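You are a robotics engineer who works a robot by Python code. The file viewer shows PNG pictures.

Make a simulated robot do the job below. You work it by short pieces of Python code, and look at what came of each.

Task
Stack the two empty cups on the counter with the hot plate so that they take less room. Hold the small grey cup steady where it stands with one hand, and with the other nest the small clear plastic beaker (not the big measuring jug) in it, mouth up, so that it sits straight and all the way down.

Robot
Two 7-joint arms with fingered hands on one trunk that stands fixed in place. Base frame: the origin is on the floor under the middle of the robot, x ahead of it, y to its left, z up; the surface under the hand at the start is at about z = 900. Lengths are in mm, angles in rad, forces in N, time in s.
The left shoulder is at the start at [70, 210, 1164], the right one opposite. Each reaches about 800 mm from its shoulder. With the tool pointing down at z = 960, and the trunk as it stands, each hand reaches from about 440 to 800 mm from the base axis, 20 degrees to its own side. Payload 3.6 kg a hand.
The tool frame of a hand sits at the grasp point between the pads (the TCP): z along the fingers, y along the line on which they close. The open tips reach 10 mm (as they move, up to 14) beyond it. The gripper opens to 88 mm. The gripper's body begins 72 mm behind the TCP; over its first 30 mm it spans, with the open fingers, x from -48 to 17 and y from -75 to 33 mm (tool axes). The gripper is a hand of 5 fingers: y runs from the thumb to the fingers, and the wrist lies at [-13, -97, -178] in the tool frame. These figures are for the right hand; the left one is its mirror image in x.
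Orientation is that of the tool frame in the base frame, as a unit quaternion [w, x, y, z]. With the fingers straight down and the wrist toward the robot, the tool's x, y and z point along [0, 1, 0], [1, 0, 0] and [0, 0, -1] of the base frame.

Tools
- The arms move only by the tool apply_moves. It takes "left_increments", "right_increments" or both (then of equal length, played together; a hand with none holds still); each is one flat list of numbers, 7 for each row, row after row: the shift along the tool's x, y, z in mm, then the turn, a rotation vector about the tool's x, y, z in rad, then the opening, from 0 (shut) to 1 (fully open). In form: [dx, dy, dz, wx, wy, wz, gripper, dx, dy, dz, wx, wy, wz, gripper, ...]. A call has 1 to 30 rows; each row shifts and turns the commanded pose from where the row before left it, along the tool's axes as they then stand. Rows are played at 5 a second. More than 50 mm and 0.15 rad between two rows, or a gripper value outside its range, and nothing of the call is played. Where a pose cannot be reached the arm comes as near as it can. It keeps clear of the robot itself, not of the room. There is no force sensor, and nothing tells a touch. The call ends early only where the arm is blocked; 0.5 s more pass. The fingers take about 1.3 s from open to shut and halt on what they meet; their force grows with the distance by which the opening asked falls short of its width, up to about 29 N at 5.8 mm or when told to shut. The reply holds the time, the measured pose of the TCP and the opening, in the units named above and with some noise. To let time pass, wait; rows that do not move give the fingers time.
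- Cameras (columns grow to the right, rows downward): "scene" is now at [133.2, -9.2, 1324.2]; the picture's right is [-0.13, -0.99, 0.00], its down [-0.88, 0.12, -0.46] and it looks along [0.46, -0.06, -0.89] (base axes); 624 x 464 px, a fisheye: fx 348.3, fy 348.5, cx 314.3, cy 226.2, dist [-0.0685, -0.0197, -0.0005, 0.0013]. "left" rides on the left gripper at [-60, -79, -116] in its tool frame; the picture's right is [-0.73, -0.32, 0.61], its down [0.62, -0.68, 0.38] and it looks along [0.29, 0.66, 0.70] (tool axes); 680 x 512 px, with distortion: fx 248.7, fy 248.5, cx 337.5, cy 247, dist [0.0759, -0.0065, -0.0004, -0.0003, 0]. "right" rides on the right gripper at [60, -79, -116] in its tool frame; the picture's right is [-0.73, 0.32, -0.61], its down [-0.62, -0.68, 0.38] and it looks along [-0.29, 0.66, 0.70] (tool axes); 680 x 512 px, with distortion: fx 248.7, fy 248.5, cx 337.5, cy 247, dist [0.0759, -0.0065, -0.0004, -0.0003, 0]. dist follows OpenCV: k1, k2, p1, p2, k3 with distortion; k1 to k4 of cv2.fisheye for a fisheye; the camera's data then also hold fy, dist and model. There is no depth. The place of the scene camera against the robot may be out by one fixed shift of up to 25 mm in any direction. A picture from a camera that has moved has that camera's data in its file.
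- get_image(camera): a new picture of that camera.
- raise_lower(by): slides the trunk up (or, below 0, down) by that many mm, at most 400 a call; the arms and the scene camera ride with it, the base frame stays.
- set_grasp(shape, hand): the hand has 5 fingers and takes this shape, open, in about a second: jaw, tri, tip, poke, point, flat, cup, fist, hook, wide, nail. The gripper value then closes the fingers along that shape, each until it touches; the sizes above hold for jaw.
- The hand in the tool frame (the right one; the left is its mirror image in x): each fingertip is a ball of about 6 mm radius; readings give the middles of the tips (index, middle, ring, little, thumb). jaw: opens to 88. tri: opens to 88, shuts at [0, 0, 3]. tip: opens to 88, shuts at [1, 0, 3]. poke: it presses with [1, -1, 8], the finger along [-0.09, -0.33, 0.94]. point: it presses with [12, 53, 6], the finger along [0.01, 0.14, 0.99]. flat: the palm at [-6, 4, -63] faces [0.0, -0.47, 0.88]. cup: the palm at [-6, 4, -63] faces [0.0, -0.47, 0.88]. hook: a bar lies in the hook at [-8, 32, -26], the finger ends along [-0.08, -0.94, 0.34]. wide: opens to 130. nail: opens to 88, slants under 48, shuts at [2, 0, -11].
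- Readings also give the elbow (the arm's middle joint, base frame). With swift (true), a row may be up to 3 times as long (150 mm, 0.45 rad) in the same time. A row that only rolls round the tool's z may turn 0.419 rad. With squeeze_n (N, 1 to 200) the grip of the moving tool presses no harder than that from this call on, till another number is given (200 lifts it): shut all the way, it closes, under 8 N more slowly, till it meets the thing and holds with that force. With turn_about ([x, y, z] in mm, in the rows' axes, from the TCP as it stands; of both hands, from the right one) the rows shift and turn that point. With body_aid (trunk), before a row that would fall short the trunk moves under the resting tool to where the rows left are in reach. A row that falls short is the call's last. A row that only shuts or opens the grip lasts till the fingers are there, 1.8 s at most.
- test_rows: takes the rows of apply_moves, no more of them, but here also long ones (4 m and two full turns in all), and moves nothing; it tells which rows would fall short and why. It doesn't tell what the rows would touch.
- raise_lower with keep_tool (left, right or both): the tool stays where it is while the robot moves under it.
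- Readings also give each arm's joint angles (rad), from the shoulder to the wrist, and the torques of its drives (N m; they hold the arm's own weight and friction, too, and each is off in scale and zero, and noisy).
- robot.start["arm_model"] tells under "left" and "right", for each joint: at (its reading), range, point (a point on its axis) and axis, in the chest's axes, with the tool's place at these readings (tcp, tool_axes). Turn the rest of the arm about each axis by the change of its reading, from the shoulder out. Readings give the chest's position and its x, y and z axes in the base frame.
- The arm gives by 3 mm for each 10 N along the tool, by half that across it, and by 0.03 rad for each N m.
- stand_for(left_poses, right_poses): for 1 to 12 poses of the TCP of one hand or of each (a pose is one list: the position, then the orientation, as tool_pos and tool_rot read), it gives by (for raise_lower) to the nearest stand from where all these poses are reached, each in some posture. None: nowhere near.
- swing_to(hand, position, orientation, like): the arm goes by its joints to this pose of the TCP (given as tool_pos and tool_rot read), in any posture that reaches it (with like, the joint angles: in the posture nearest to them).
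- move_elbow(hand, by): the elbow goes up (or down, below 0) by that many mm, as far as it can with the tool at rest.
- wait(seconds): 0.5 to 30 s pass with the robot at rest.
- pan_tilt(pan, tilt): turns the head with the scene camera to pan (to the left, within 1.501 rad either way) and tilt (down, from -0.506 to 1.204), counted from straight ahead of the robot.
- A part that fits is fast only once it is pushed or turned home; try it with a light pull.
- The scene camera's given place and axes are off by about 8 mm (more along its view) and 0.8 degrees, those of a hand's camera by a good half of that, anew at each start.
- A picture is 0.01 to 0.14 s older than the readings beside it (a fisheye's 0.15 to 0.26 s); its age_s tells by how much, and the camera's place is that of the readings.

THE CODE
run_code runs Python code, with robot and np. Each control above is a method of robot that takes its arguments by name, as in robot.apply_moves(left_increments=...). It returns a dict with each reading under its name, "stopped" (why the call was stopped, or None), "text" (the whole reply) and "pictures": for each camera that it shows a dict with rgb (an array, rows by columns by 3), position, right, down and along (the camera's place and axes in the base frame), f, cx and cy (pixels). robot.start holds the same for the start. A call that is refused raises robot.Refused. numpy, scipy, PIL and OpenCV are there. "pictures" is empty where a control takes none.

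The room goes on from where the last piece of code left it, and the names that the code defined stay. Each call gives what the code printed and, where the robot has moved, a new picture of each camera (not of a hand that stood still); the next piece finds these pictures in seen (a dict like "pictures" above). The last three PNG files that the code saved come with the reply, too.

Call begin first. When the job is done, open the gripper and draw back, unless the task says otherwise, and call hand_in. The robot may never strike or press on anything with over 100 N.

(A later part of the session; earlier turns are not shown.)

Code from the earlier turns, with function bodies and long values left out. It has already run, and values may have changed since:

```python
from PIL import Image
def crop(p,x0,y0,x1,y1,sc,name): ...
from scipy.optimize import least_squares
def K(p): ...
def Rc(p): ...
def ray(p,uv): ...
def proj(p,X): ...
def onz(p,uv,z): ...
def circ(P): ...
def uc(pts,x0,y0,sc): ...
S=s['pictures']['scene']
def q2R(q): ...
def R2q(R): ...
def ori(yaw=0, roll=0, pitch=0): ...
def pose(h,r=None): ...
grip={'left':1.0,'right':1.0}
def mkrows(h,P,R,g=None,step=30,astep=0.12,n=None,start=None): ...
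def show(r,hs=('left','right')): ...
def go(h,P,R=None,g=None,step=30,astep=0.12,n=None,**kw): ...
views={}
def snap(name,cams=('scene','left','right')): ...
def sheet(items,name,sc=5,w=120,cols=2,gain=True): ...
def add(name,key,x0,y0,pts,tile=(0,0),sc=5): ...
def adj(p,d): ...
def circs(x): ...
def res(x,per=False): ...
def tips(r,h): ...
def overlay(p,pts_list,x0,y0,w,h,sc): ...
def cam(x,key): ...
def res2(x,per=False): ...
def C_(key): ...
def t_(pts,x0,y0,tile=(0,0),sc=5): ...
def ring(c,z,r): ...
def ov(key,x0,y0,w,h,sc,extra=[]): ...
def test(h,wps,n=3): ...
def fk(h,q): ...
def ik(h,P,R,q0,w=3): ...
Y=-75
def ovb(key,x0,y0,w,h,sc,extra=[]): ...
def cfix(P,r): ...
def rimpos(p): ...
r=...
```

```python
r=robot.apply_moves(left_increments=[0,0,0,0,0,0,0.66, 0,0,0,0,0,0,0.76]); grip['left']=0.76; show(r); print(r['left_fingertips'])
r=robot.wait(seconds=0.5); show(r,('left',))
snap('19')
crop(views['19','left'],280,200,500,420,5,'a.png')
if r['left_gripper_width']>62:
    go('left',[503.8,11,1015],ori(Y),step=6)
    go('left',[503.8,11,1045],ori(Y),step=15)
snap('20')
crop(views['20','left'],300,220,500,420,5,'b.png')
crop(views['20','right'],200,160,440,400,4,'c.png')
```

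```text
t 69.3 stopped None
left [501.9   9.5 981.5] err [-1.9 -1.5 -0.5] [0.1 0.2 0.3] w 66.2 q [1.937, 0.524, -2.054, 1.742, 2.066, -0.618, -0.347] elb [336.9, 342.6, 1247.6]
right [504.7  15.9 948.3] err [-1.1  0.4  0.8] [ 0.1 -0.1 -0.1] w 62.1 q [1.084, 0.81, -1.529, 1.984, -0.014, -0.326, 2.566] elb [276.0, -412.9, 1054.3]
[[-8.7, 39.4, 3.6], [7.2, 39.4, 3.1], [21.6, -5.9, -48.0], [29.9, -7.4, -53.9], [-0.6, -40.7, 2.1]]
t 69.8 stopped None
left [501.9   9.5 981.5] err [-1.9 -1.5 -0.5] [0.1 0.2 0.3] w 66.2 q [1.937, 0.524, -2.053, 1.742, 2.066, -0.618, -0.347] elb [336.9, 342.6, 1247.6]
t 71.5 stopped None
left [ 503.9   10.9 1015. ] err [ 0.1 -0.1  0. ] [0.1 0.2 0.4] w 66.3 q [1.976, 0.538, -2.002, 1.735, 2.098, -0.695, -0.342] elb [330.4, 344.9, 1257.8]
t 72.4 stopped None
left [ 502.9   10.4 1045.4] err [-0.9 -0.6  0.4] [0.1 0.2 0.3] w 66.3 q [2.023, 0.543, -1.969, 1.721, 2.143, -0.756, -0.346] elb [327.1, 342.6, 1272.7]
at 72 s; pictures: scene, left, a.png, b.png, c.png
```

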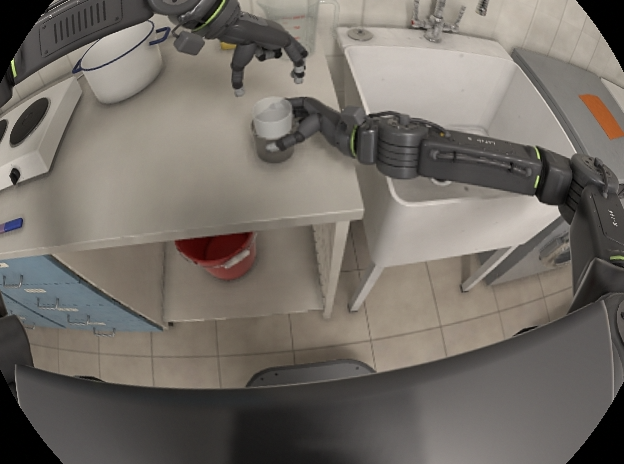

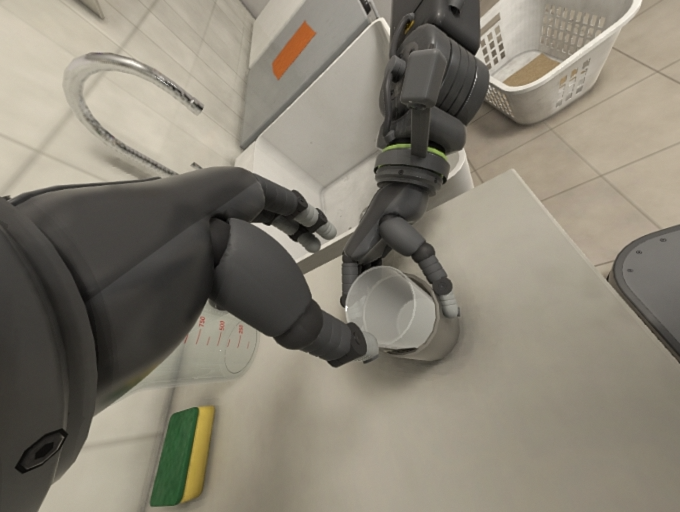

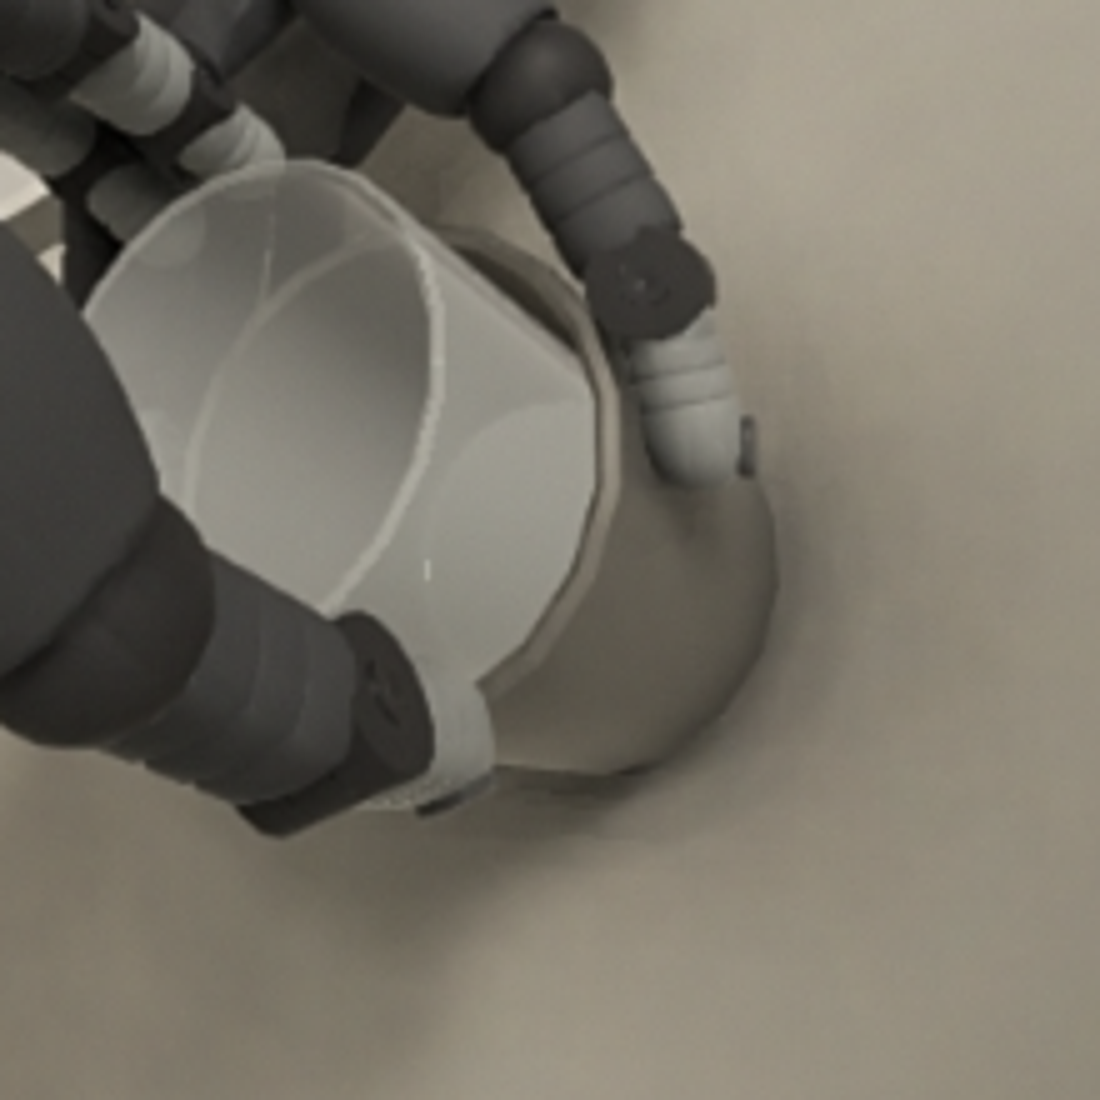

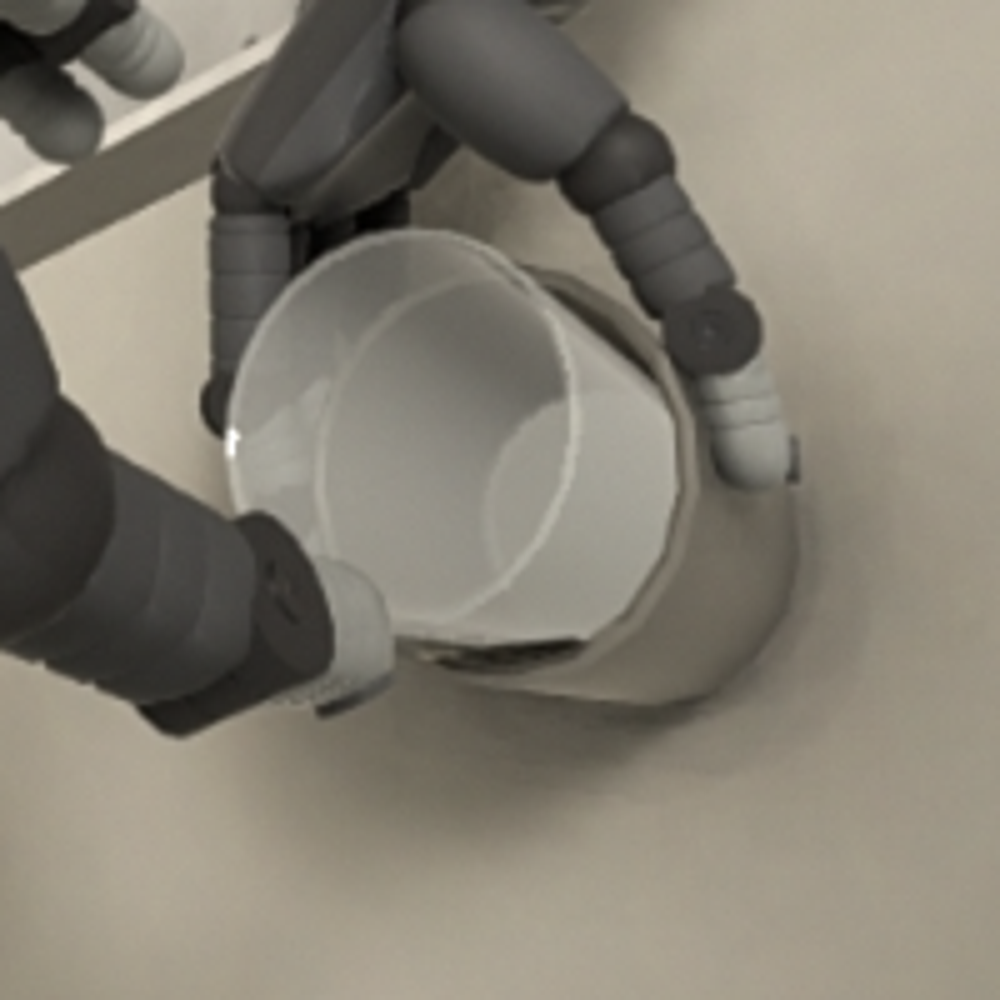

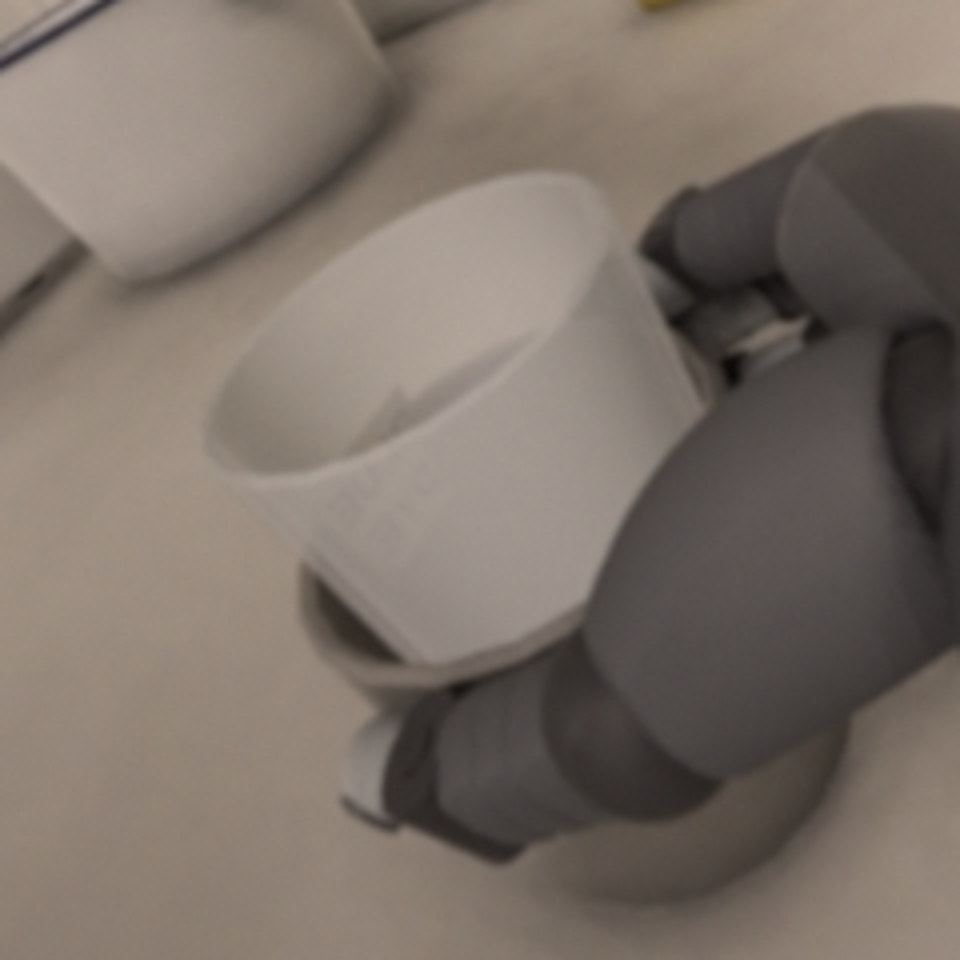

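```python
go('left',[503.8,40,1075],ori(-55),g=1.0,step=15)
r=robot.apply_moves(right_increments=[0,0,0,0,0,0,0.78, 0,0,0,0,0,0,0.88, 0,0,0,0,0,0,1.0]); grip['right']=1.0; show(r,('right',))
if r['right_gripper_width']>84:
    go('right',[505.5,-15,952],ori(0,70),step=6)
    go('right',[505.5,-65,968],ori(0,70),step=12)
r=robot.wait(seconds=1); show(r)
snap('21')
crop(views['21','left'],350,220,510,380,6,'a.png')
crop(views['21','right'],170,220,350,400,6,'b.png')
crop(views['21','scene'],230,85,320,175,10,'c.png')
```

```text
t 73.6 stopped None
left [ 503.    39.3 1075. ] err [-0.8 -0.7  0. ] [-0.1  0.1  0.2] w 86.4 q [2.267, 0.578, -2.15, 1.855, 2.019, -0.648, 0.119] elb [289.3, 356.6, 1320.0]
t 75.8 stopped None
right [504.6  16.1 948.4] err [-1.2  0.6  0.9] [ 0.1 -0.1 -0.1] w 87.9 q [1.091, 0.812, -1.532, 1.988, -0.009, -0.328, 2.566] elb [276.0, -413.7, 1052.9]
t 77.4 stopped None
right [503.3 -12.8 953.7] err [-2.2  2.2  1.7] [ 0.1 -0.1 -0.1] w 87.9 q [1.1, 0.902, -1.531, 2.014, 0.017, -0.265, 2.552] elb [261.4, -432.2, 1063.6]
t 79.0 stopped None
right [503.4 -63.2 969.9] err [-2.1  1.8  1.9] [ 0.1 -0.1 -0.1] w 87.9 q [1.175, 1.052, -1.571, 2.04, 0.094, -0.141, 2.524] elb [232.0, -459.7, 1091.1]
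t 80.0 stopped None
left [ 502.9   38.8 1074.9] err [-0.9 -1.2 -0.1] [-0.   0.1  0.2] w 86.4 q [2.265, 0.578, -2.15, 1.855, 2.021, -0.649, 0.117] elb [289.3, 356.6, 1320.0]
right [503.3 -63.2 969.9] err [-2.2  1.8  1.9] [ 0.1 -0.1 -0.1] w 87.9 q [1.175, 1.051, -1.571, 2.04, 0.094, -0.141, 2.524] elb [232.0, -459.7, 1091.1]
at 80 s; pictures: scene, right, left, a.png, b.png, c.png
```

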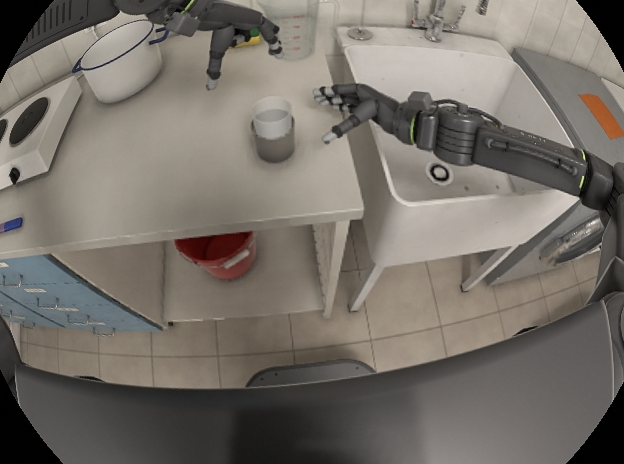

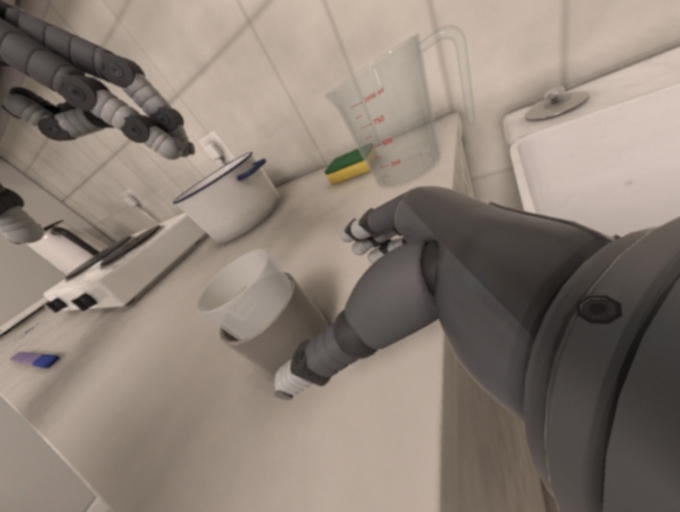

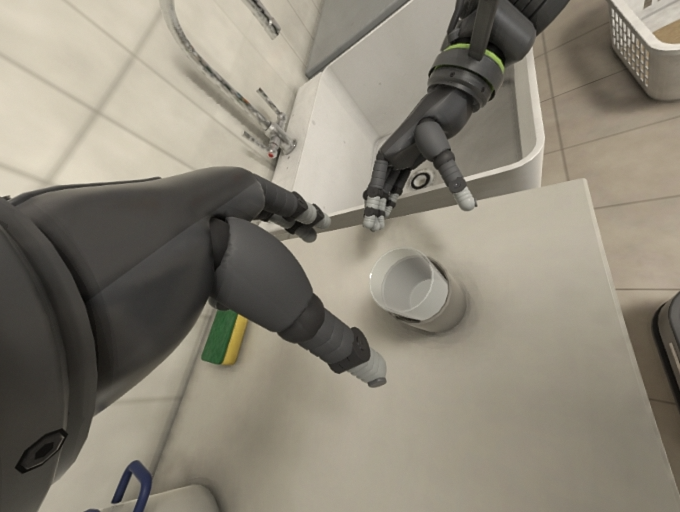

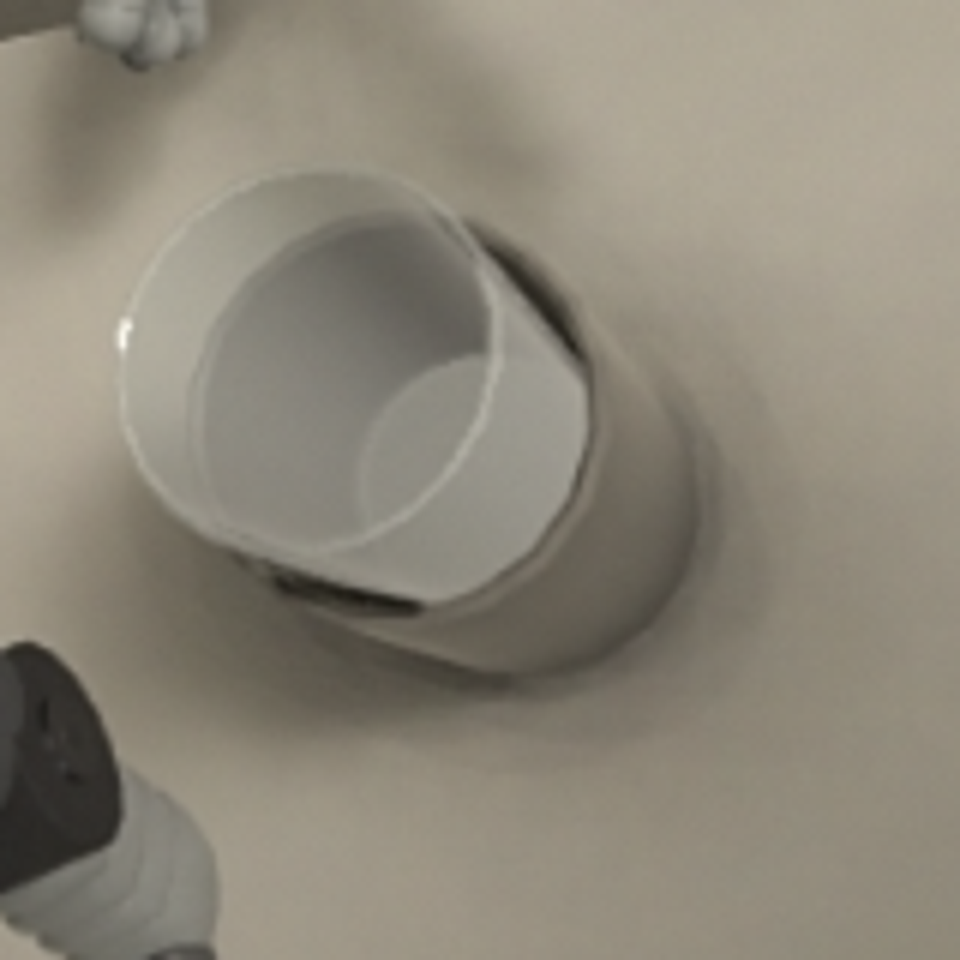

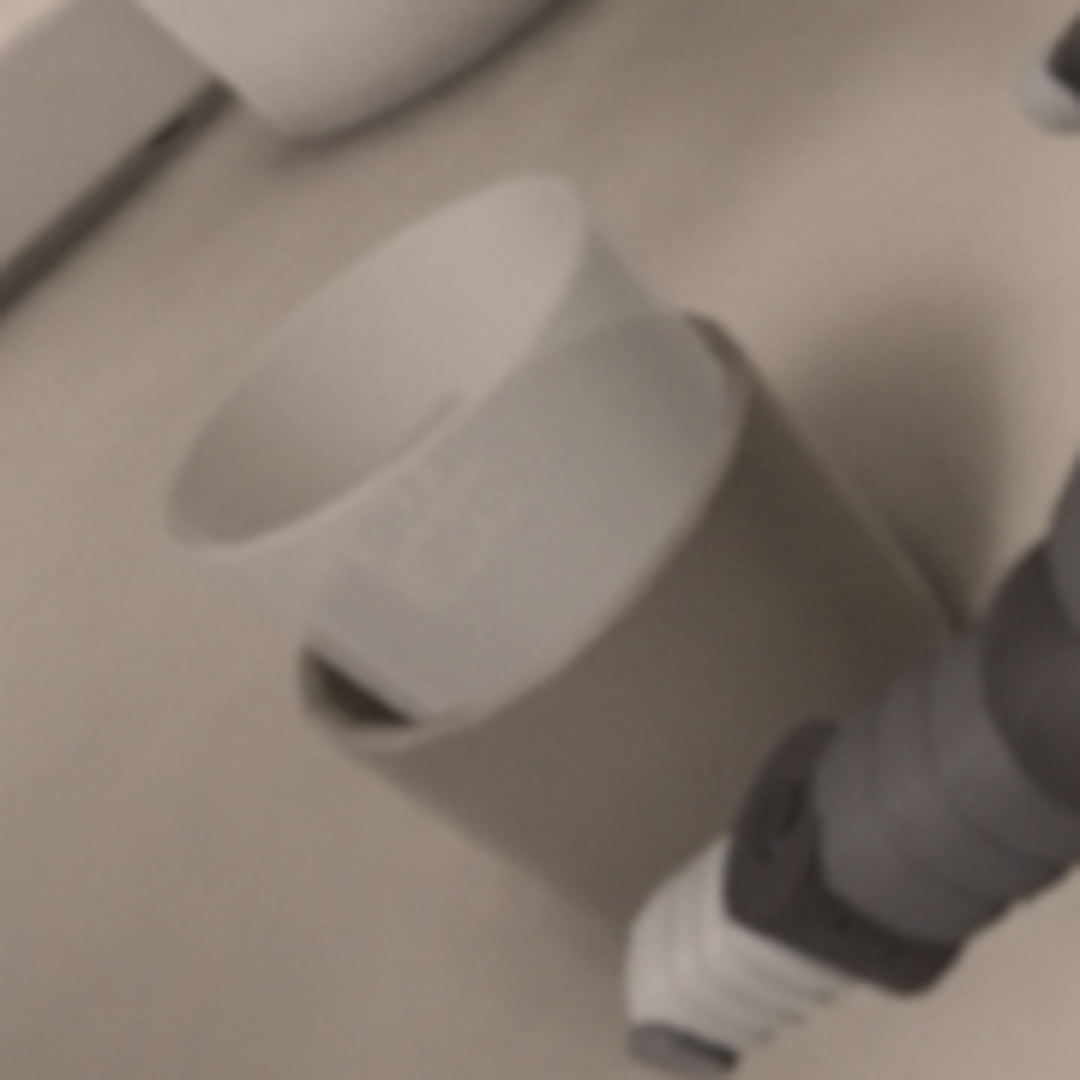

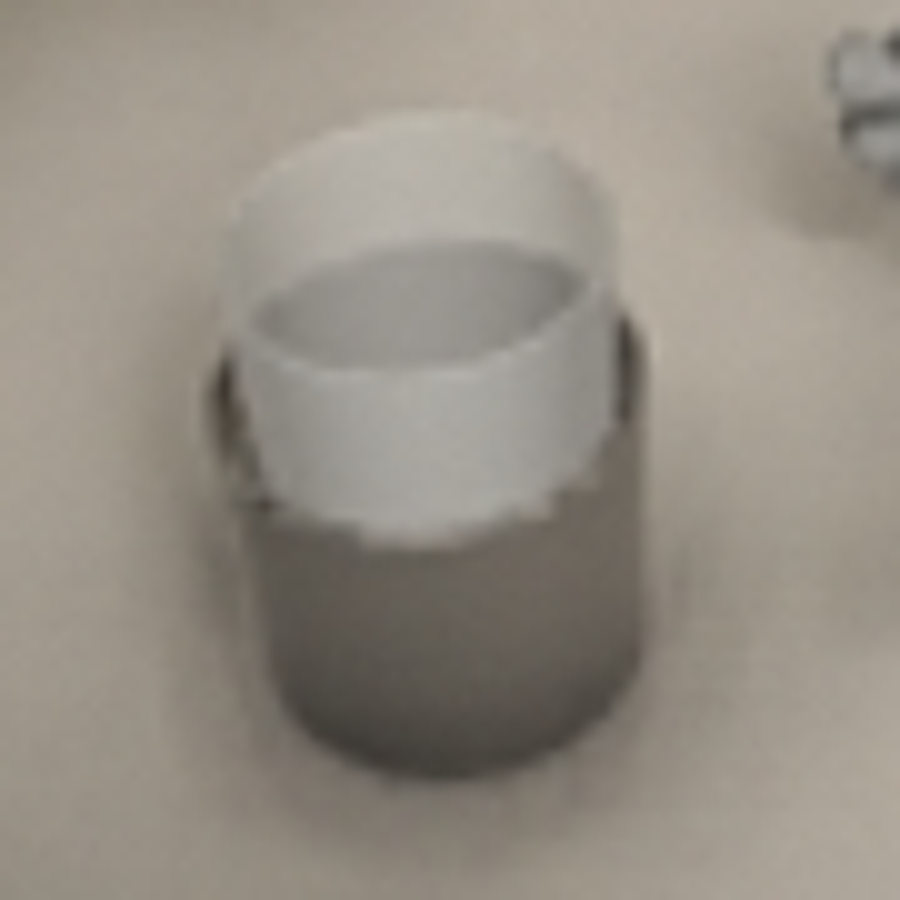

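```python
rl=uc([(122,380),(140,290),(205,210),(290,172),(370,175),(440,212),(487,280),(497,355),(475,430),(420,505),(345,547),(270,550),(190,515),(138,450)],350,220,6)
rr=uc([(170,515),(190,465),(260,380),(360,280),(460,205),(540,178),(580,200),(575,265),(520,355),(430,440),(320,515),(230,548),(185,542)],170,220,6)
def f(x):
    n=np.array([x[3],x[4],1]);n/=np.linalg.norm(n);out=[]
    for k,uv in ((('21','left'),rl),(('21','right'),rr)):
        p=C_(k);d=ray(p,uv);t=((x[:3]-p['position'])@n)/(d@n);P=p['position']+d*t[:,None];out.append(np.linalg.norm(P-x[:3],axis=1)-x[5])
    return np.concatenate(out)
so=least_squares(f,[504,12,991,0,0,29]); print(so.x.round(3),'tilt deg',np.degrees(np.hypot(*so.x[3:5])).round(1),so.fun.std().round(2))
gl=uc([(480,238),(545,290),(588,360),(592,440),(560,520),(500,580),(430,610),(205,440),(222,330),(300,250),(380,222)],350,220,6)
print('cup',circ(onz(C_(('21','left')),gl,962.5)))
bb=uc([(362,490),(375,425),(420,378),(480,354)],350,220,6)
print('base',cfix(onz(C_(('21','left')),bb,909),23.6))
go('right',[480,-130,1050],ori(0,60),step=25)
go('left',[470,170,1130],ori(-50),step=25)
r=robot.wait(seconds=2); show(r)
snap('22')
Image.fromarray(np.vstack([S['rgb'][:260],views['22','scene']['rgb'][:260]])).resize((1248,1040),Image.BICUBIC).save('a.png')
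```

```text
[5.05775e+02 1.06690e+01 9.89006e+02 2.00000e-03 2.60000e-02 2.91510e+01] tilt deg 1.5 1.14
cup (array([504.8,  11.6]), np.float64(31.5), np.float64(0.37))
base (array([506.8,  10.3]), np.float64(0.23))
t 81.7 stopped None
right [ 479.2 -129.6 1049.4] err [-0.8  0.4 -0.6] [ 0.2  0.1 -0. ] w 87.9 q [2.321, 1.155, -2.55, 2.215, 0.583, -0.054, 2.314] elb [188.5, -485.2, 1236.5]
t 83.5 stopped None
left [ 470.1  168.5 1129.5] err [ 0.1 -1.5 -0.5] [-0.1 -0.1 -0.1] w 86.4 q [2.435, 1.0, -2.136, 1.983, 2.053, -0.934, -0.023] elb [200.5, 455.3, 1292.0]
t 85.5 stopped None
left [ 469.8  168.2 1129.6] err [-0.2 -1.8 -0.4] [-0.1  0.2 -0. ] w 86.4 q [2.433, 0.998, -2.135, 1.979, 2.058, -0.937, -0.024] elb [201.8, 456.0, 1290.7]
right [ 479.2 -129.1 1050.1] err [-0.8  0.9  0.1] [ 0.1  0.  -0.1] w 87.9 q [2.314, 1.155, -2.545, 2.213, 0.579, -0.054, 2.314] elb [190.7, -481.3, 1238.6]
at 86 s; pictures: scene, right, left, a.png
```

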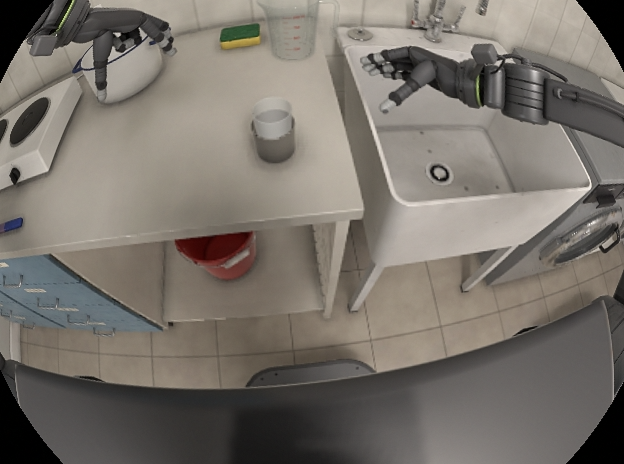

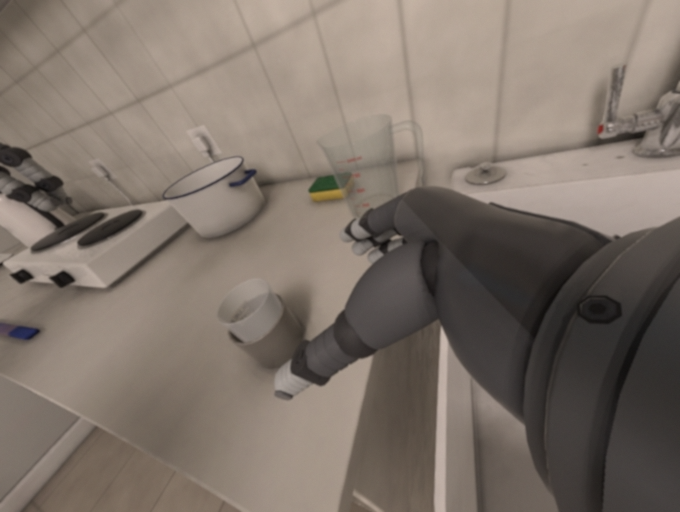

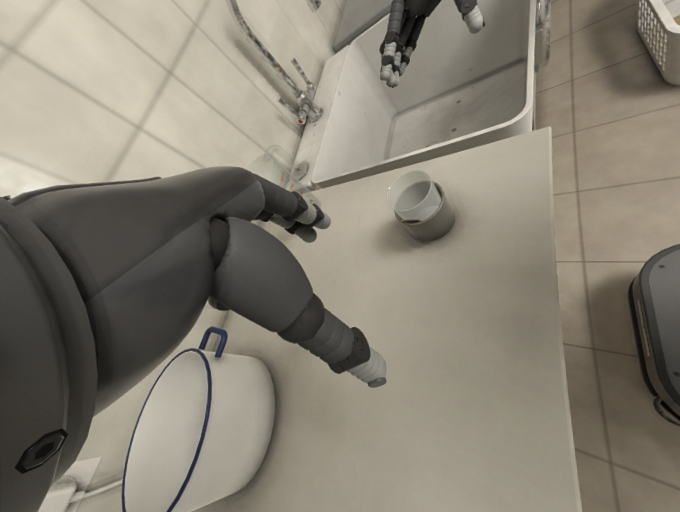

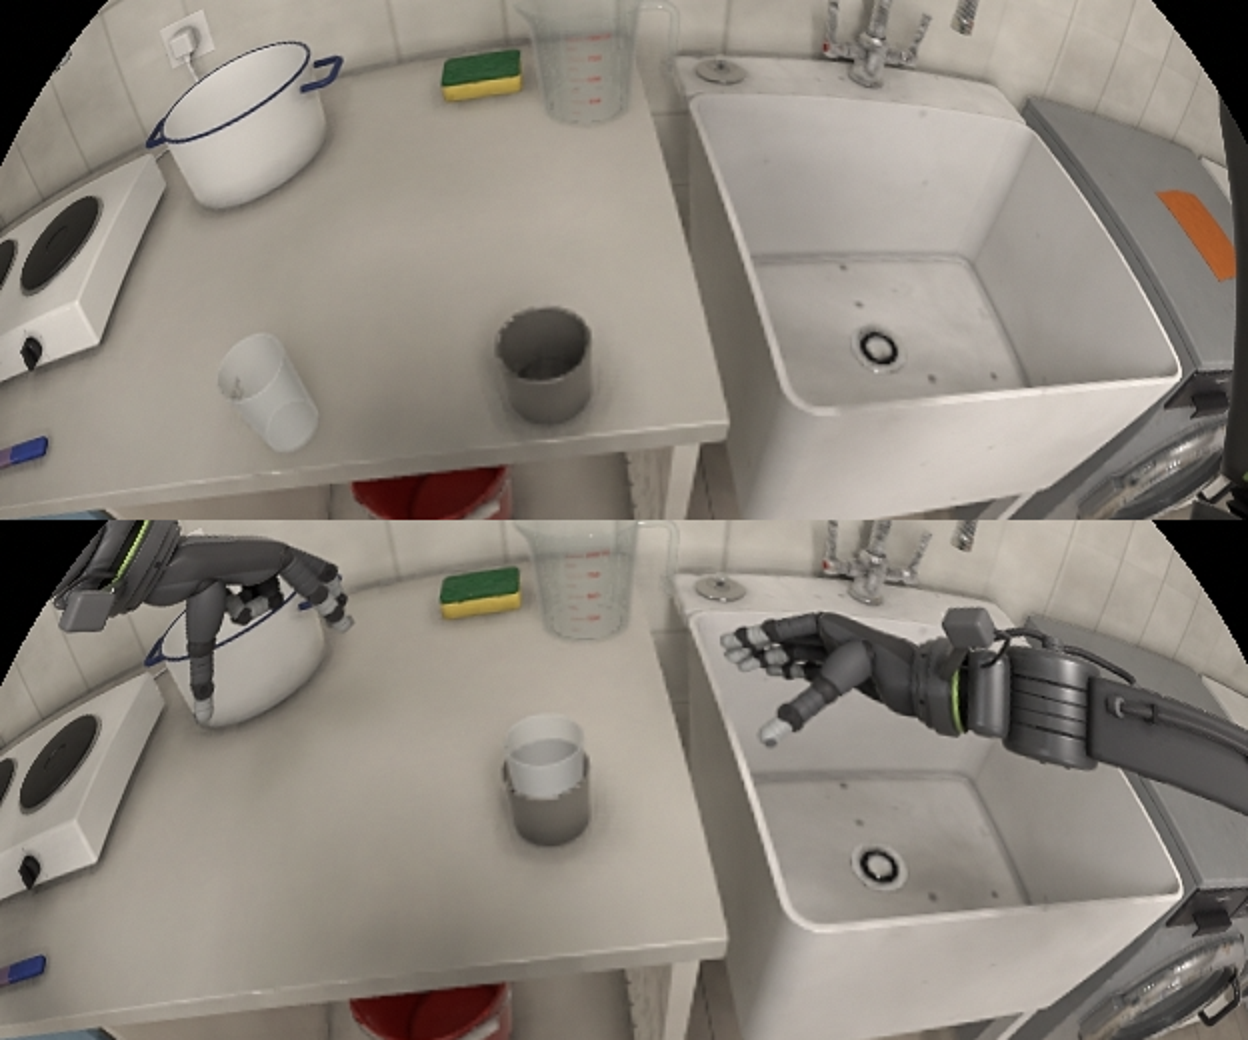

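Request:
hand_in()

```text
Handed in.
```

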